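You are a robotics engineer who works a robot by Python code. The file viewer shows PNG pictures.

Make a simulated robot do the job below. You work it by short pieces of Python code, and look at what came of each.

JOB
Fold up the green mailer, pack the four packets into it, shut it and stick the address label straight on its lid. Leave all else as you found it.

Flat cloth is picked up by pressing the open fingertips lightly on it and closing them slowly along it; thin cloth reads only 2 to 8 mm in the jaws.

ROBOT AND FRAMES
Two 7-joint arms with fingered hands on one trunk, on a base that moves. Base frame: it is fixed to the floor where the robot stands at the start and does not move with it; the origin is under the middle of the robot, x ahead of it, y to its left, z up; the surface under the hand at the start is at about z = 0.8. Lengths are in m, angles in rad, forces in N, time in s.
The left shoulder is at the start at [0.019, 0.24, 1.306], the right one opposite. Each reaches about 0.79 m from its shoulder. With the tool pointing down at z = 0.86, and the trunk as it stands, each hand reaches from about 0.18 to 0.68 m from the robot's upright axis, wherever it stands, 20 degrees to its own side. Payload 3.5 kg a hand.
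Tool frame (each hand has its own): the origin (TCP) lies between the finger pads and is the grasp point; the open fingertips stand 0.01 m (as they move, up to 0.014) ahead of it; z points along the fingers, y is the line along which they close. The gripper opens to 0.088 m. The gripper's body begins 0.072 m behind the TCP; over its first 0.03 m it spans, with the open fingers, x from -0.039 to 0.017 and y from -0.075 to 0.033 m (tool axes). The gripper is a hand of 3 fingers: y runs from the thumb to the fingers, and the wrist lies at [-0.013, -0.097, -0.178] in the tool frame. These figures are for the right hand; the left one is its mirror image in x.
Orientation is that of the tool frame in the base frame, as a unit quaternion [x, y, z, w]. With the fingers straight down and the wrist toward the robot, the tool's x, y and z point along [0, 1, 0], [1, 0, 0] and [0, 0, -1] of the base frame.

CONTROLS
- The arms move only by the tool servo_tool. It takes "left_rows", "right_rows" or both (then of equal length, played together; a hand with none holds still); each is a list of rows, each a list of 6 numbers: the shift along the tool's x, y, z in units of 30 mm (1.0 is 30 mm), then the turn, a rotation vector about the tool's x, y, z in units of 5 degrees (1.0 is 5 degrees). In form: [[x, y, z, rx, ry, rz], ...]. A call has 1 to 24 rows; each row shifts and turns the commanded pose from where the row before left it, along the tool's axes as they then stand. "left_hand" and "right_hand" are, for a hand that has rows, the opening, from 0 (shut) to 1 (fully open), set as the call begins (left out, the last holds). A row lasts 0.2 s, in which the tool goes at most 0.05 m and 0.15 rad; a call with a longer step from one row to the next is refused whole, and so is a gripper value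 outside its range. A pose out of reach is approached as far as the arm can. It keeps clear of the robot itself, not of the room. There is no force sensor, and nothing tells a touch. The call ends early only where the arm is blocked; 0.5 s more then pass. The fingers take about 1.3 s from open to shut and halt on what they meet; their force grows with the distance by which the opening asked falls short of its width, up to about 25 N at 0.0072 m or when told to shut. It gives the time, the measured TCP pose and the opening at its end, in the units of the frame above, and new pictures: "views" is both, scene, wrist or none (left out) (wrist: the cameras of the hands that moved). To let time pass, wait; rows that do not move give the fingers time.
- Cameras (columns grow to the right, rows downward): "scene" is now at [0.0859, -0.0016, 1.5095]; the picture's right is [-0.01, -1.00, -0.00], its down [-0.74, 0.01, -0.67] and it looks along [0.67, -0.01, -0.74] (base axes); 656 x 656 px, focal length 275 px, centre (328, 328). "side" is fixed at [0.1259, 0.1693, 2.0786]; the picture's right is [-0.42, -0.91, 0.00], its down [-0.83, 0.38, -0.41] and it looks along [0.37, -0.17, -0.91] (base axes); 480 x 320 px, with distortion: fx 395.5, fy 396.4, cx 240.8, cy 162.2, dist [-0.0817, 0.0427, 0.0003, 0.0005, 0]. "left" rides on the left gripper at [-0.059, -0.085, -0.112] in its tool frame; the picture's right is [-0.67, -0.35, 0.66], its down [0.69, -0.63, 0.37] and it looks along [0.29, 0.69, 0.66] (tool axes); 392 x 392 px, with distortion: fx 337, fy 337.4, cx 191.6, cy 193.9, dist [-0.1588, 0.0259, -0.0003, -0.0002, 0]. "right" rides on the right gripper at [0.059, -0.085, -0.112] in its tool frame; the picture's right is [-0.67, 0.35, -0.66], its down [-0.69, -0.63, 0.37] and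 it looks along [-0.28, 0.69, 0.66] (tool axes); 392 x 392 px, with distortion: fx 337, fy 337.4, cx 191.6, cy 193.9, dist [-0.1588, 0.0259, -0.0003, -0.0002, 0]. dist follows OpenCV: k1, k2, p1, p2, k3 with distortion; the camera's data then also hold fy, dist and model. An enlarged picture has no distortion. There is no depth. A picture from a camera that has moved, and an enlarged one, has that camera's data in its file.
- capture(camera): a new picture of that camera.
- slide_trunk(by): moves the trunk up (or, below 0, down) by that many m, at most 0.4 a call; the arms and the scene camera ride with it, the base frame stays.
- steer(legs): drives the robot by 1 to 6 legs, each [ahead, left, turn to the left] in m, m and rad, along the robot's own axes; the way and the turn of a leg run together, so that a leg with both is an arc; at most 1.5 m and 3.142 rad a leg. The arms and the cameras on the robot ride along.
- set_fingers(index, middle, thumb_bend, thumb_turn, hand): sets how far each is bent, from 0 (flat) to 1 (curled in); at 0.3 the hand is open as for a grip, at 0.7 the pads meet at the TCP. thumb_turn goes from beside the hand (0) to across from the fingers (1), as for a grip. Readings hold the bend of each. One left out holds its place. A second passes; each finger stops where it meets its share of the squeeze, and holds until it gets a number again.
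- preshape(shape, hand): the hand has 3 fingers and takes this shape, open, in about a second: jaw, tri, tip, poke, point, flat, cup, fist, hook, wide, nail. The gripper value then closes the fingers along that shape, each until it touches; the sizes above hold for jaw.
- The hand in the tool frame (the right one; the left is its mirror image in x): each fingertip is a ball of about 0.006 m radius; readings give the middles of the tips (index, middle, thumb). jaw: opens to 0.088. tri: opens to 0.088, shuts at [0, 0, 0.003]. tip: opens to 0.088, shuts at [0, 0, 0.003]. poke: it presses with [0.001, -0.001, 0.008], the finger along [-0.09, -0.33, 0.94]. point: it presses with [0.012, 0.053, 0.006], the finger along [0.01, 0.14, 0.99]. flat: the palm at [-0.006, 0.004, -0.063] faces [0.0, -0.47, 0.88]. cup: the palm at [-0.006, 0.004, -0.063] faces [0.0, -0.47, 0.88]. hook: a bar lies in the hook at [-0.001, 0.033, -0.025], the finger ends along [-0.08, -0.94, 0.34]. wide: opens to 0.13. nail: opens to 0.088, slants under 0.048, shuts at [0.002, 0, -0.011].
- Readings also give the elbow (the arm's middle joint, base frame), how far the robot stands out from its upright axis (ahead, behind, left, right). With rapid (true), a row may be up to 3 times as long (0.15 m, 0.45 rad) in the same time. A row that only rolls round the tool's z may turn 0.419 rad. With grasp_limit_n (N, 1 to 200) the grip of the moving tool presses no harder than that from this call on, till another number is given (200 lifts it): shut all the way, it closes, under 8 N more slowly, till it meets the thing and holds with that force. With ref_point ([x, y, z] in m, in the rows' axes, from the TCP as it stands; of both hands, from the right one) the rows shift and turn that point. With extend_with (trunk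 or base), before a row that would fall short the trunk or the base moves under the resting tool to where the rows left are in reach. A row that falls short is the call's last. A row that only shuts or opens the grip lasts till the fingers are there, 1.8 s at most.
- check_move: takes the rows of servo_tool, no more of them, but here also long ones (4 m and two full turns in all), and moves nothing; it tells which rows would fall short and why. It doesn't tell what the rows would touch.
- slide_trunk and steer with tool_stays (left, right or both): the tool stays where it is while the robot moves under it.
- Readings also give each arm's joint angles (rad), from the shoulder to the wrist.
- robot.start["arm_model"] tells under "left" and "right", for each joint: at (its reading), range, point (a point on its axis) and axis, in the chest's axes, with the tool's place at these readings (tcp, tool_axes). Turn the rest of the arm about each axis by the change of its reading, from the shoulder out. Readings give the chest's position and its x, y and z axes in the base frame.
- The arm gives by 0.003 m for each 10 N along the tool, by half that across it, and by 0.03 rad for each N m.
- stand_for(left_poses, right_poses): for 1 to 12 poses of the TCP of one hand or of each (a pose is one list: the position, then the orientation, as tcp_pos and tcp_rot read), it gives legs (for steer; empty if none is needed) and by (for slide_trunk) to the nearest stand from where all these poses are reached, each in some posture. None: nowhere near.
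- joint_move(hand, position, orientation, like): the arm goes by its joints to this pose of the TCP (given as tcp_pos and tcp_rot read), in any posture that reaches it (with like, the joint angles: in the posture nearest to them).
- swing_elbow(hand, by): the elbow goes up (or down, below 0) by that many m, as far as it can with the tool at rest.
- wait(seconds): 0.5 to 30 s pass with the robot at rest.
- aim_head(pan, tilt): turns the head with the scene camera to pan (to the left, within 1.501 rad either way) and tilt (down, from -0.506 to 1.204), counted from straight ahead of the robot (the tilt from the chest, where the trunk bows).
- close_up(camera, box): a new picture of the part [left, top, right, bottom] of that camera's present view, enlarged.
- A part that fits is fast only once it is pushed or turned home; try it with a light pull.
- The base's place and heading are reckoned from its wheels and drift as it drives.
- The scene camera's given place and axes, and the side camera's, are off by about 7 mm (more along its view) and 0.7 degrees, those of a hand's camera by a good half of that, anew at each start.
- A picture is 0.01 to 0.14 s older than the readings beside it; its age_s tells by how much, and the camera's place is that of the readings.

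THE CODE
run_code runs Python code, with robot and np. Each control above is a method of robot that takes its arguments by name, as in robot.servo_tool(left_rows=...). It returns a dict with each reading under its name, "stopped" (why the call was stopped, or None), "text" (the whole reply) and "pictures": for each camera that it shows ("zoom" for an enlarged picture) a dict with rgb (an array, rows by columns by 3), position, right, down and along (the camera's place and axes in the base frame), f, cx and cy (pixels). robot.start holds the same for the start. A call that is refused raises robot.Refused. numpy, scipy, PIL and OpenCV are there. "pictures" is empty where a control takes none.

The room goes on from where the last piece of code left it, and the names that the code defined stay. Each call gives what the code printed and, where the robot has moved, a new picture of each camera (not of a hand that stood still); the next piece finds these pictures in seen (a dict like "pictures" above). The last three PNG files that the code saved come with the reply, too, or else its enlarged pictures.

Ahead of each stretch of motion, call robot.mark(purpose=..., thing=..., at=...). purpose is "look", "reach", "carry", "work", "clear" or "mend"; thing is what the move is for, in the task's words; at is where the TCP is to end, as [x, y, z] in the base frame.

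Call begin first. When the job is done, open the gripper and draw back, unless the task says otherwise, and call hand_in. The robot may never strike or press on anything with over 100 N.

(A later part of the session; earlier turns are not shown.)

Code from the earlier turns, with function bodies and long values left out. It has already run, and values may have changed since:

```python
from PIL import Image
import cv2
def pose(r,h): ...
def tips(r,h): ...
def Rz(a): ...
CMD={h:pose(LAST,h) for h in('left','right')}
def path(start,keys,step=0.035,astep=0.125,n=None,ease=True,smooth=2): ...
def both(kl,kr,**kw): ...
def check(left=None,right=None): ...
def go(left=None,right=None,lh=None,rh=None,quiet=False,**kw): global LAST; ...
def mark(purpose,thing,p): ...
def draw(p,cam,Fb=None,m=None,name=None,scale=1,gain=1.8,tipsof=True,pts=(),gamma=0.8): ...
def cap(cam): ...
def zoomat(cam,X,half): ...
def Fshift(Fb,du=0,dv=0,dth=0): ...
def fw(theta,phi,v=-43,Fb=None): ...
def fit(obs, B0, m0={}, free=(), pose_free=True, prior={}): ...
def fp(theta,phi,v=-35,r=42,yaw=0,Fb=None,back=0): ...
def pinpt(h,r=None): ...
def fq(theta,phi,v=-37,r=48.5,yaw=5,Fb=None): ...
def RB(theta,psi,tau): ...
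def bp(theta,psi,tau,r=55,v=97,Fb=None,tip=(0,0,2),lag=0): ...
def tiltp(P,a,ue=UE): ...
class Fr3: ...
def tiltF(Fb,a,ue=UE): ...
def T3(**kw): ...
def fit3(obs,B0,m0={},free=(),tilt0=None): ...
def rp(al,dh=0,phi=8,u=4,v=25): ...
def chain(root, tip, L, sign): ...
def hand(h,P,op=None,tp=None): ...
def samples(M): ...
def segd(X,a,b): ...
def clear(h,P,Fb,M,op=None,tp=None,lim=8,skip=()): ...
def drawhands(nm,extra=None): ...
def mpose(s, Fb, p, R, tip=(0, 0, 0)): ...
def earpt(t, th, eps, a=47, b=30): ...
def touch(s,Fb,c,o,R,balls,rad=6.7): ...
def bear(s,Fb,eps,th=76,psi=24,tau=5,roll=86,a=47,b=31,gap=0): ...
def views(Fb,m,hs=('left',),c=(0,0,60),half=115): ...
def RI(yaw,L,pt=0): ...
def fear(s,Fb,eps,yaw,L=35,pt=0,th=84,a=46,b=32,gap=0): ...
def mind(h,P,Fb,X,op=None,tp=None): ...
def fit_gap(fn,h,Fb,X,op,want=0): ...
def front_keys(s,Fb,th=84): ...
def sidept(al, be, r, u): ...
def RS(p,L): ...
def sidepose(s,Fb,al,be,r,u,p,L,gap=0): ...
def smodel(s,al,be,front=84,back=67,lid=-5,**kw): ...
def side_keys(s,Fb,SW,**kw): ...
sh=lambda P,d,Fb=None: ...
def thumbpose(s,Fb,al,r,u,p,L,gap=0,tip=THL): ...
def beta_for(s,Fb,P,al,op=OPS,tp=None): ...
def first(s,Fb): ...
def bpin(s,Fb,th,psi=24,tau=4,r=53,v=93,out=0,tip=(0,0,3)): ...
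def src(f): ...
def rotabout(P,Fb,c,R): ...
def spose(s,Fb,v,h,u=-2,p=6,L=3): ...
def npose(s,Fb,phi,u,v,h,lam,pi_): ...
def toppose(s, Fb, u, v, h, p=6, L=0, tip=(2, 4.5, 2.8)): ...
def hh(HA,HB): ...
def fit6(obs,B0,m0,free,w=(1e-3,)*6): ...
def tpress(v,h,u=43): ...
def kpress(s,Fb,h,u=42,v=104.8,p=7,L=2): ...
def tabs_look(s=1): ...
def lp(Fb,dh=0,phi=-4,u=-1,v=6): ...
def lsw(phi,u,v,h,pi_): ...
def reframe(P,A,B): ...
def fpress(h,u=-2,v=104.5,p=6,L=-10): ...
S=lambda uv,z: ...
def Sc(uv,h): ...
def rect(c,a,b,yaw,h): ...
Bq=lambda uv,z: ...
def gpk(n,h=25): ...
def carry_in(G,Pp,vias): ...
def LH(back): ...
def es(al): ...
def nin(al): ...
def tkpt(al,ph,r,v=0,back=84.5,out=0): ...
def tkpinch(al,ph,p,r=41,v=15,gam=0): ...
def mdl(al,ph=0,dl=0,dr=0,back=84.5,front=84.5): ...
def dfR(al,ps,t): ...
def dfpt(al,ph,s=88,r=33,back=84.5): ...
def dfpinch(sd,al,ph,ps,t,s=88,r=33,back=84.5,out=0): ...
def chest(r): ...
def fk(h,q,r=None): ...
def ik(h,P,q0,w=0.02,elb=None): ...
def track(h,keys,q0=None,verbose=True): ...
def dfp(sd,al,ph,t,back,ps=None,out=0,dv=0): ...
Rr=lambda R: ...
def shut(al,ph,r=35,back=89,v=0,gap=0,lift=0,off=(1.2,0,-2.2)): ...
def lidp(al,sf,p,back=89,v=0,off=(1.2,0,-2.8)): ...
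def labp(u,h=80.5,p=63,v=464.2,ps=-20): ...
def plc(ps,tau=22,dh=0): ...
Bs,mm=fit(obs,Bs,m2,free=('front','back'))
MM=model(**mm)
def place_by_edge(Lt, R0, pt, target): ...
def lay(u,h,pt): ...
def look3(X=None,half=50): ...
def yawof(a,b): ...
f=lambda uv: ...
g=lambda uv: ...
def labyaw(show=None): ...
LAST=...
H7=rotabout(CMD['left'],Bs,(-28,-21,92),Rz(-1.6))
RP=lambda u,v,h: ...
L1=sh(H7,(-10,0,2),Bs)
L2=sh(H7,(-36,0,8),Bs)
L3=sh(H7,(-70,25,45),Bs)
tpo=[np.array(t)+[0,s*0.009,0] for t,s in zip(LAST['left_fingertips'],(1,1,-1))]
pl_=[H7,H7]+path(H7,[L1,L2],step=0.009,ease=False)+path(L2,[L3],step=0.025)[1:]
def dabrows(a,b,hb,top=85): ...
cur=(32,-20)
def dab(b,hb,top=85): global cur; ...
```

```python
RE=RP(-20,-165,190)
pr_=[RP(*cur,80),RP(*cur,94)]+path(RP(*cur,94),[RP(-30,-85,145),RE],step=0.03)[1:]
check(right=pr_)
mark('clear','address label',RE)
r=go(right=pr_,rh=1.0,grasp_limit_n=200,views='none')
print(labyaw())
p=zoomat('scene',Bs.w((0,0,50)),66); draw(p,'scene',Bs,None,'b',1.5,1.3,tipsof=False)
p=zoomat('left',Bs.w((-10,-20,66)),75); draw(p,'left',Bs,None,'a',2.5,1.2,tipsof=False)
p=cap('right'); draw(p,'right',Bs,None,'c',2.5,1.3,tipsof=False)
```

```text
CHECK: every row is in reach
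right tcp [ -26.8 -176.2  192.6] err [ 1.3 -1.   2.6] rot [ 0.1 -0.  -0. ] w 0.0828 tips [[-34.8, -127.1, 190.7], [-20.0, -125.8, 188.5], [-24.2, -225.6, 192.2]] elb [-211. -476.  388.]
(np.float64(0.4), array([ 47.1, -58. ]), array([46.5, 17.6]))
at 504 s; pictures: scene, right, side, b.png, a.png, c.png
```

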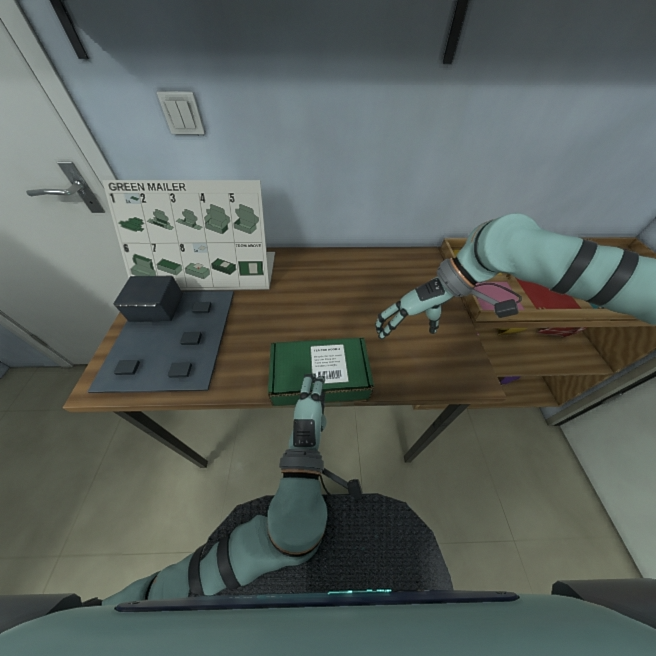

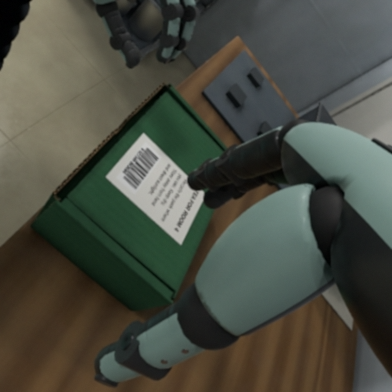

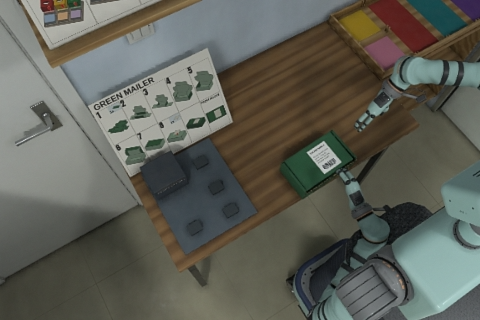

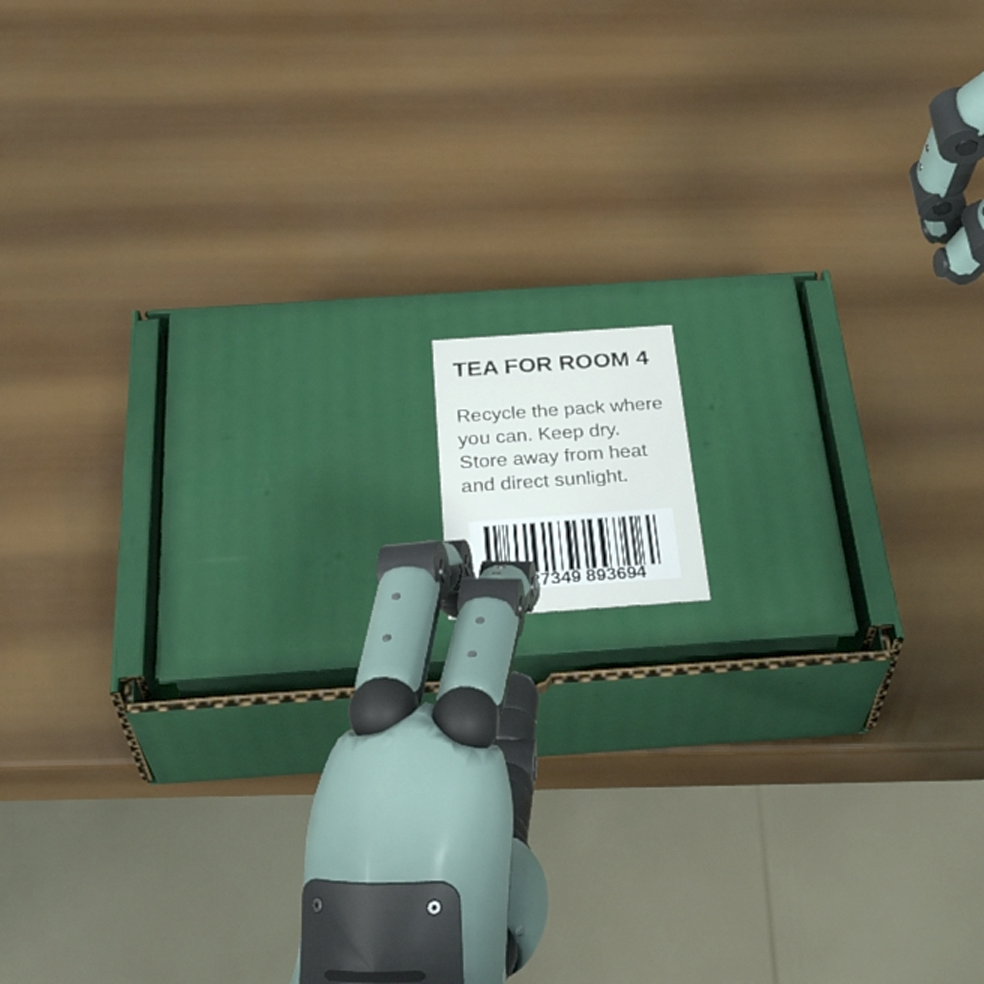

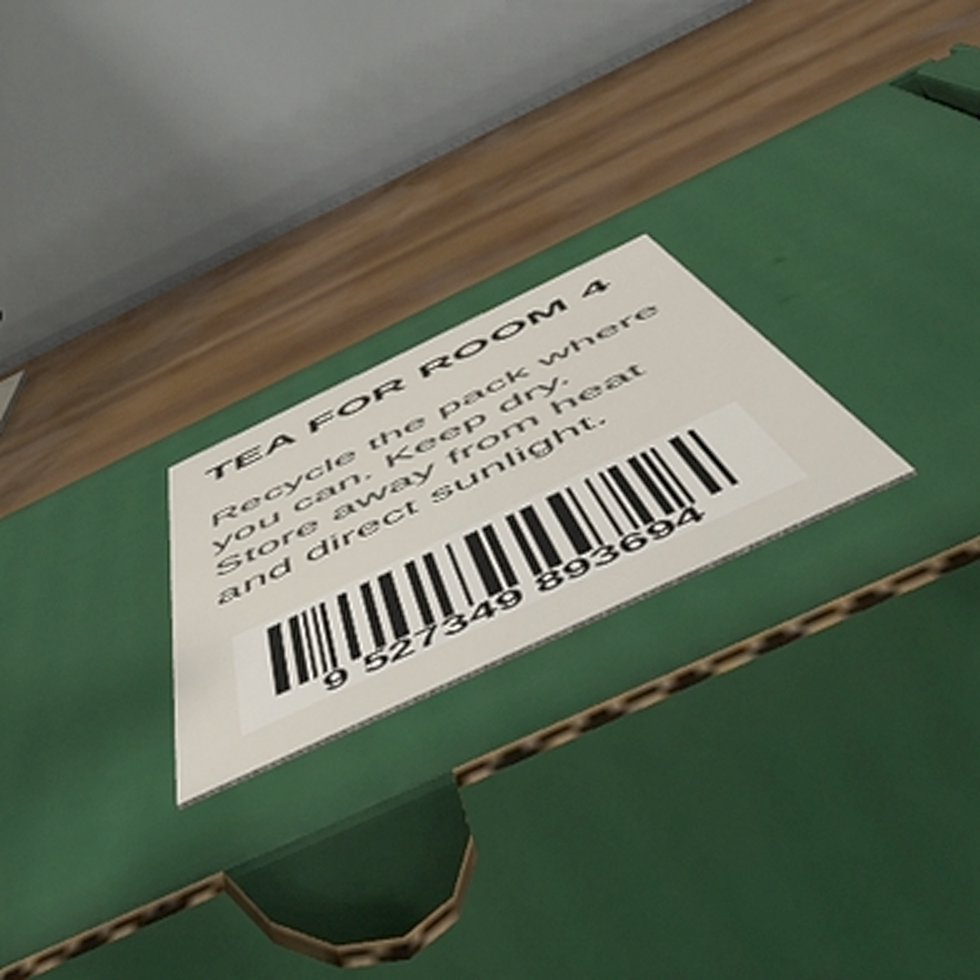

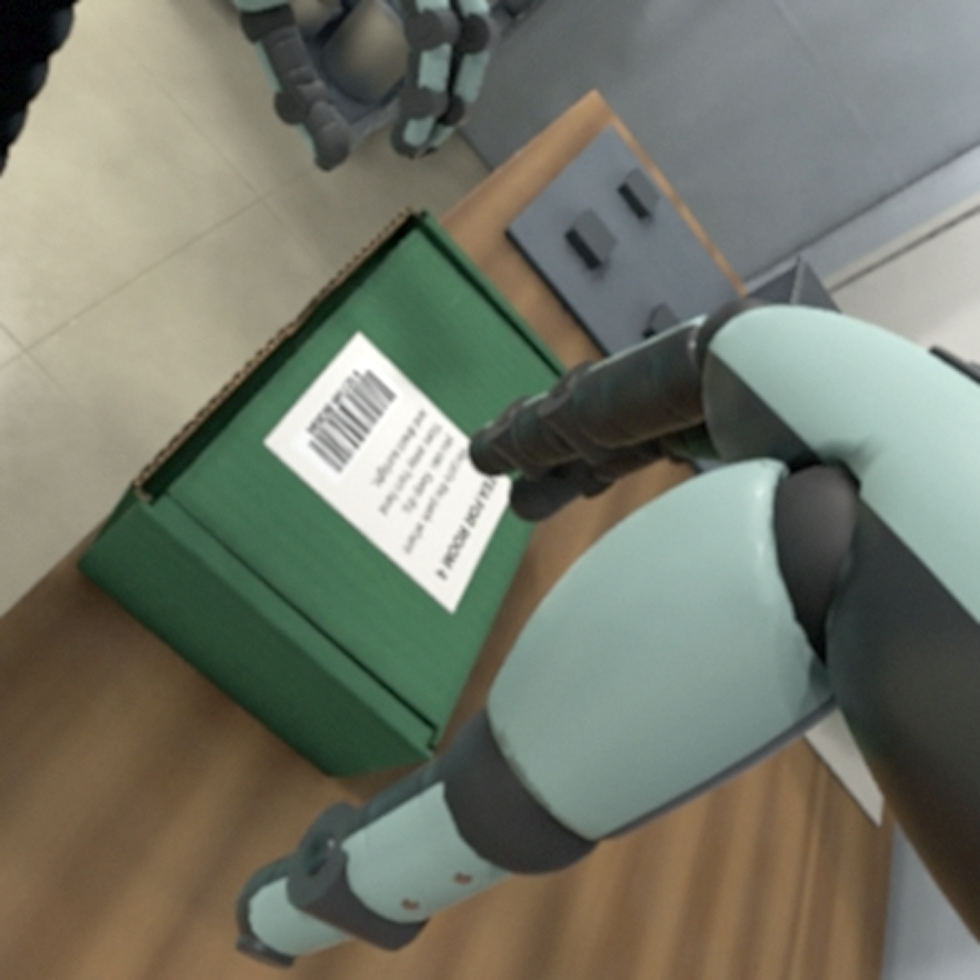

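```python
LE=(Bs.w((-110,150,200)),Bs.R@Rz(-12)@Bs.R.T@CMD['left'][1])
pl_=path(CMD['left'],[LE],step=0.03)
c=check(left=pl_)
mark('clear','green mailer',LE)
r=go(left=pl_,lh=1.0,grasp_limit_n=200,views='none')
r=robot.wait(seconds=2); LAST=r
p=zoomat('scene',Bs.w((0,0,50)),66); draw(p,'scene',Bs,None,'b',1.5,1.3,tipsof=False)
s0=robot.start['pictures']['side']['rgb']; s1=cap('side')['rgb']
Image.fromarray(cv2.resize(np.vstack([s0,s1]),None,fx=2,fy=2,interpolation=cv2.INTER_CUBIC)).save('cmp.png')
d=np.abs(cv2.GaussianBlur(s0,(3,3),0).astype(float)/s0.mean()-cv2.GaussianBlur(s1,(3,3),0).astype(float)/s1.mean()).max(2)
Image.fromarray(cv2.resize(np.clip(d*400,0,255).astype(np.uint8),None,fx=2,fy=2)).save('diff.png')
print(labyaw())
```

```text
CHECK: left hand would fall short: row 6, 7 (row 6: joint 4 at its end (1 is at the shoulder); short by 0.014 m and 0.017 rad; the last pose is in reach with the trunk moved by 0.05 m; with extend_with the robot looks for a place from which the rows are in reach)
left tcp [-129.8  109.4  191. ] err [  5.  -25.2  -9. ] rot [-0.2 -0.1  2.3] w 0.1294 tips [[-102.7, 111.4, 258.1], [-96.9, 125.5, 253.6], [-179.2, 111.3, 138.0]] elb [-545.  351.  153.]
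(np.float64(0.5), array([ 47.1, -58. ]), array([46.5, 17.3]))
at 508 s; pictures: scene, left, side, b.png, cmp.png, diff.png
```

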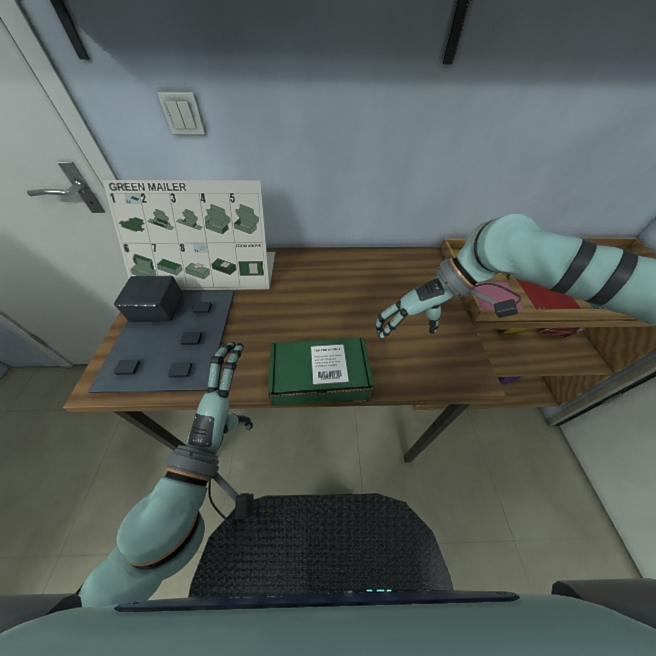

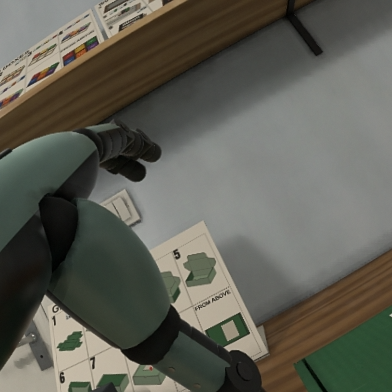

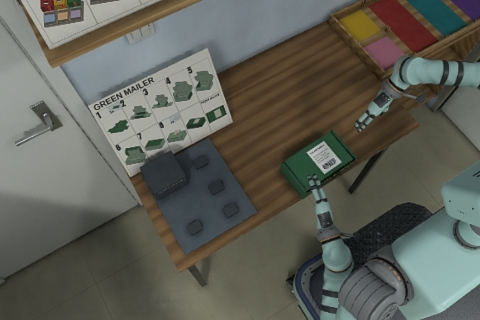

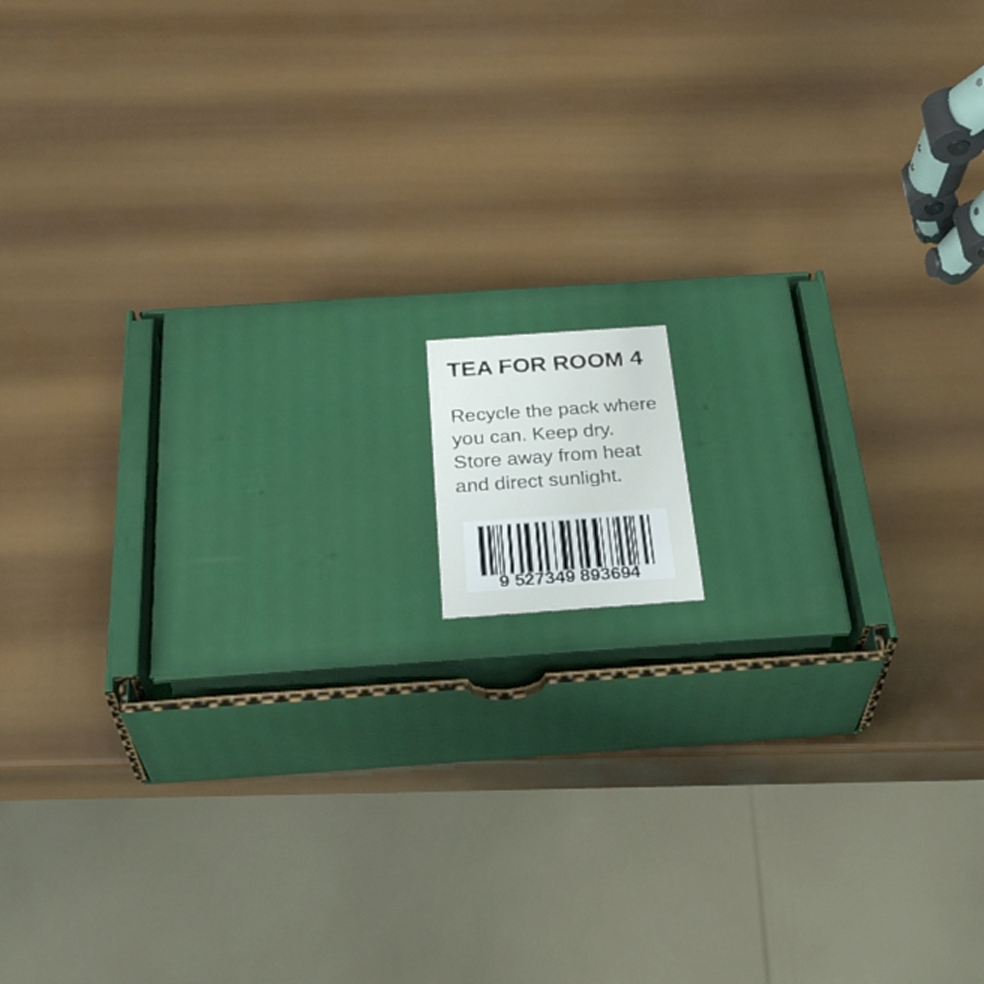

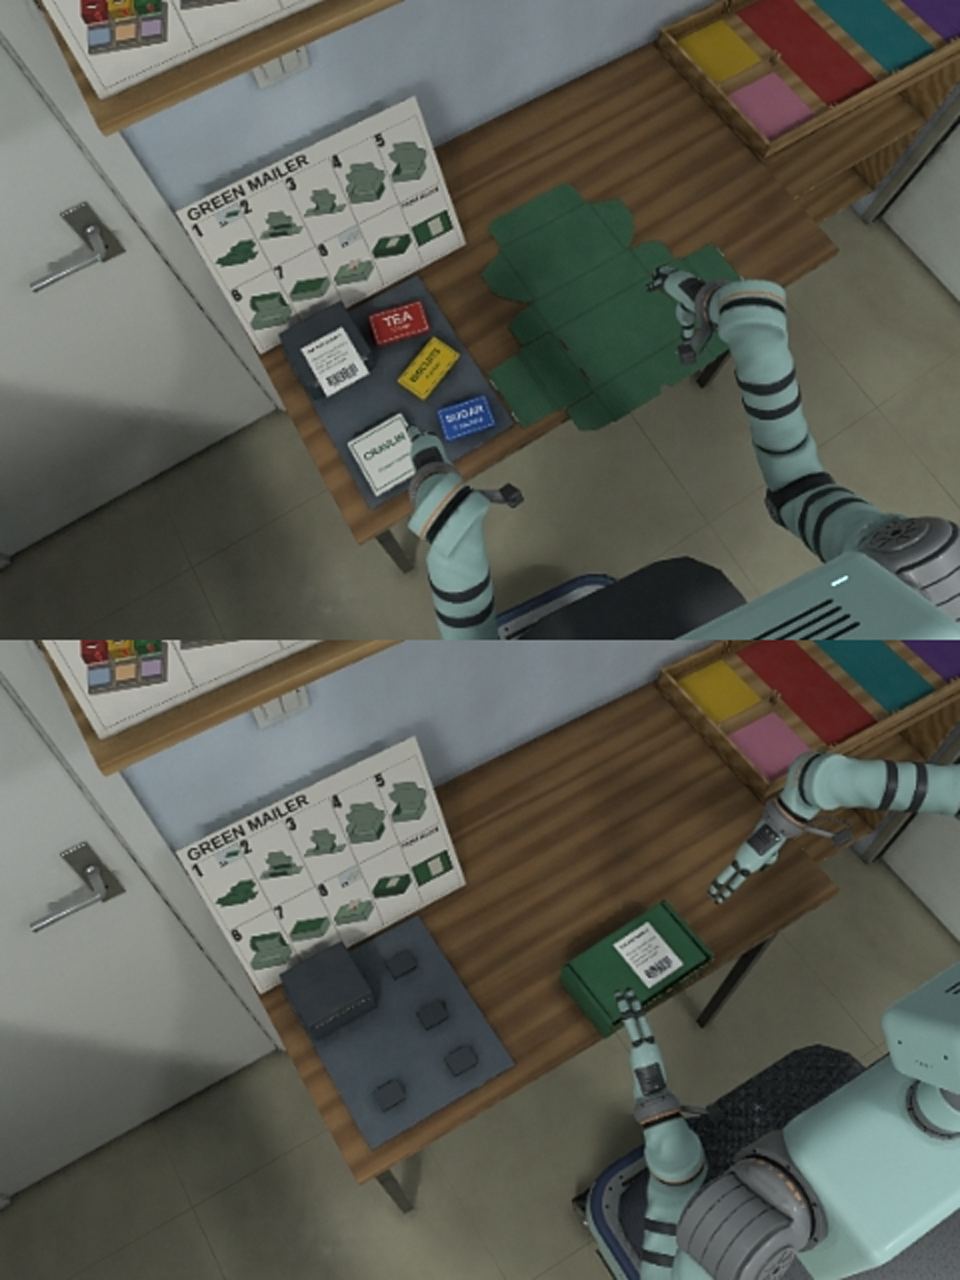

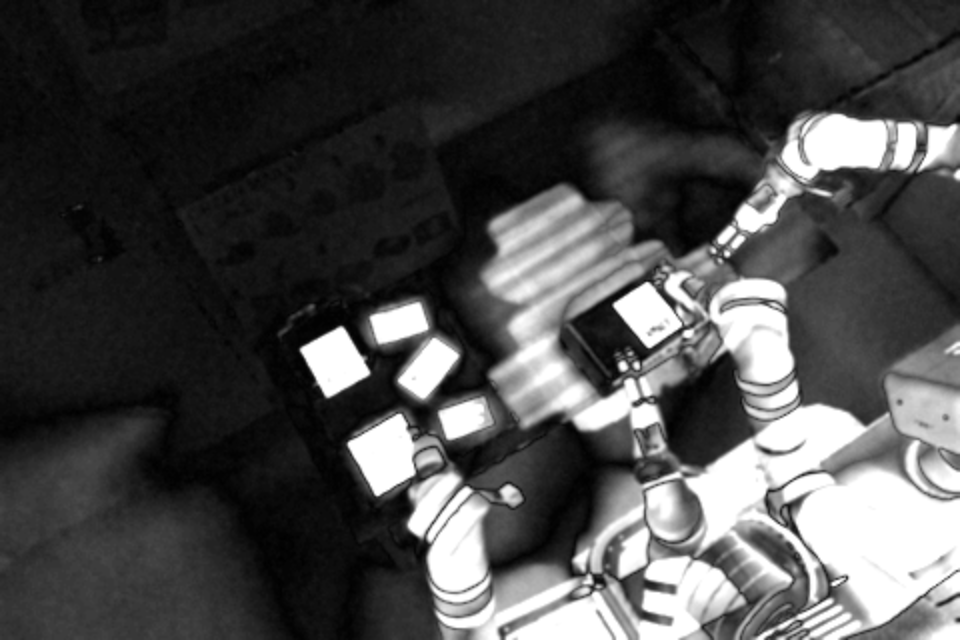

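```python
cr=lambda im:cv2.resize(np.clip(im[135:220,130:205].astype(float)*2.2,0,255).astype(np.uint8),None,fx=7,fy=7,interpolation=cv2.INTER_CUBIC)
Image.fromarray(np.hstack([cr(s0),cr(s1)])).save('cmp.png')
print(LAST['left_gripper_width'],LAST['right_gripper_width'],[np.round(Bs.b(t)) for t in list(tips(LAST,'left'))+list(tips(LAST,'right'))])
```

```text
0.1294 0.0828 [array([-80., 125., 258.]), array([-73., 138., 253.]), array([-156.,  128.,  137.]), array([ -25., -117.,  190.]), array([ -10., -116.,  188.]), array([ -20., -216.,  192.])]
at 508 s; pictures: cmp.png
```

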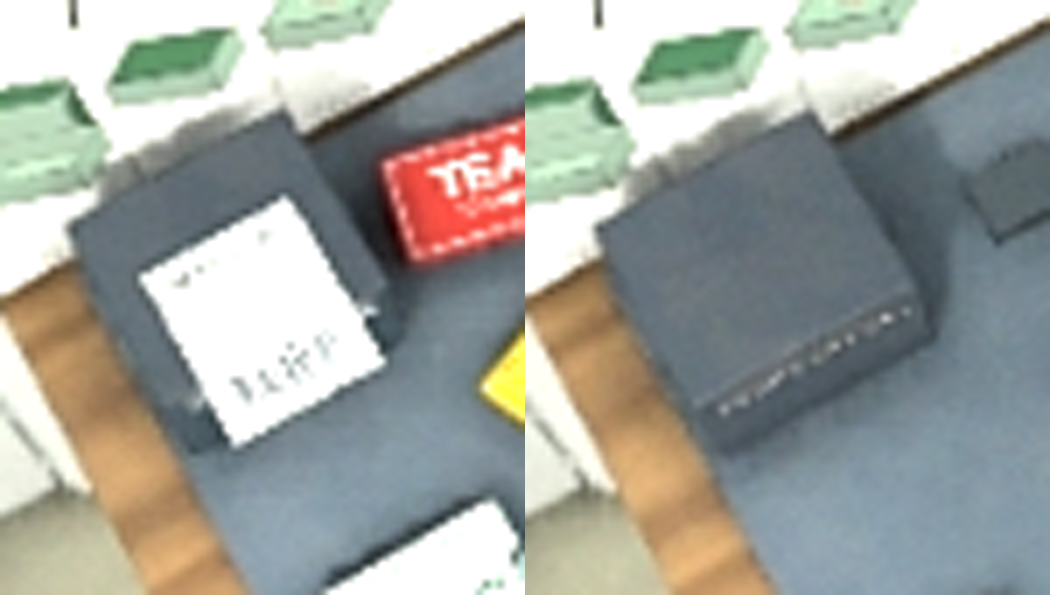

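Request:
hand_in()

```text
Handed in.
```

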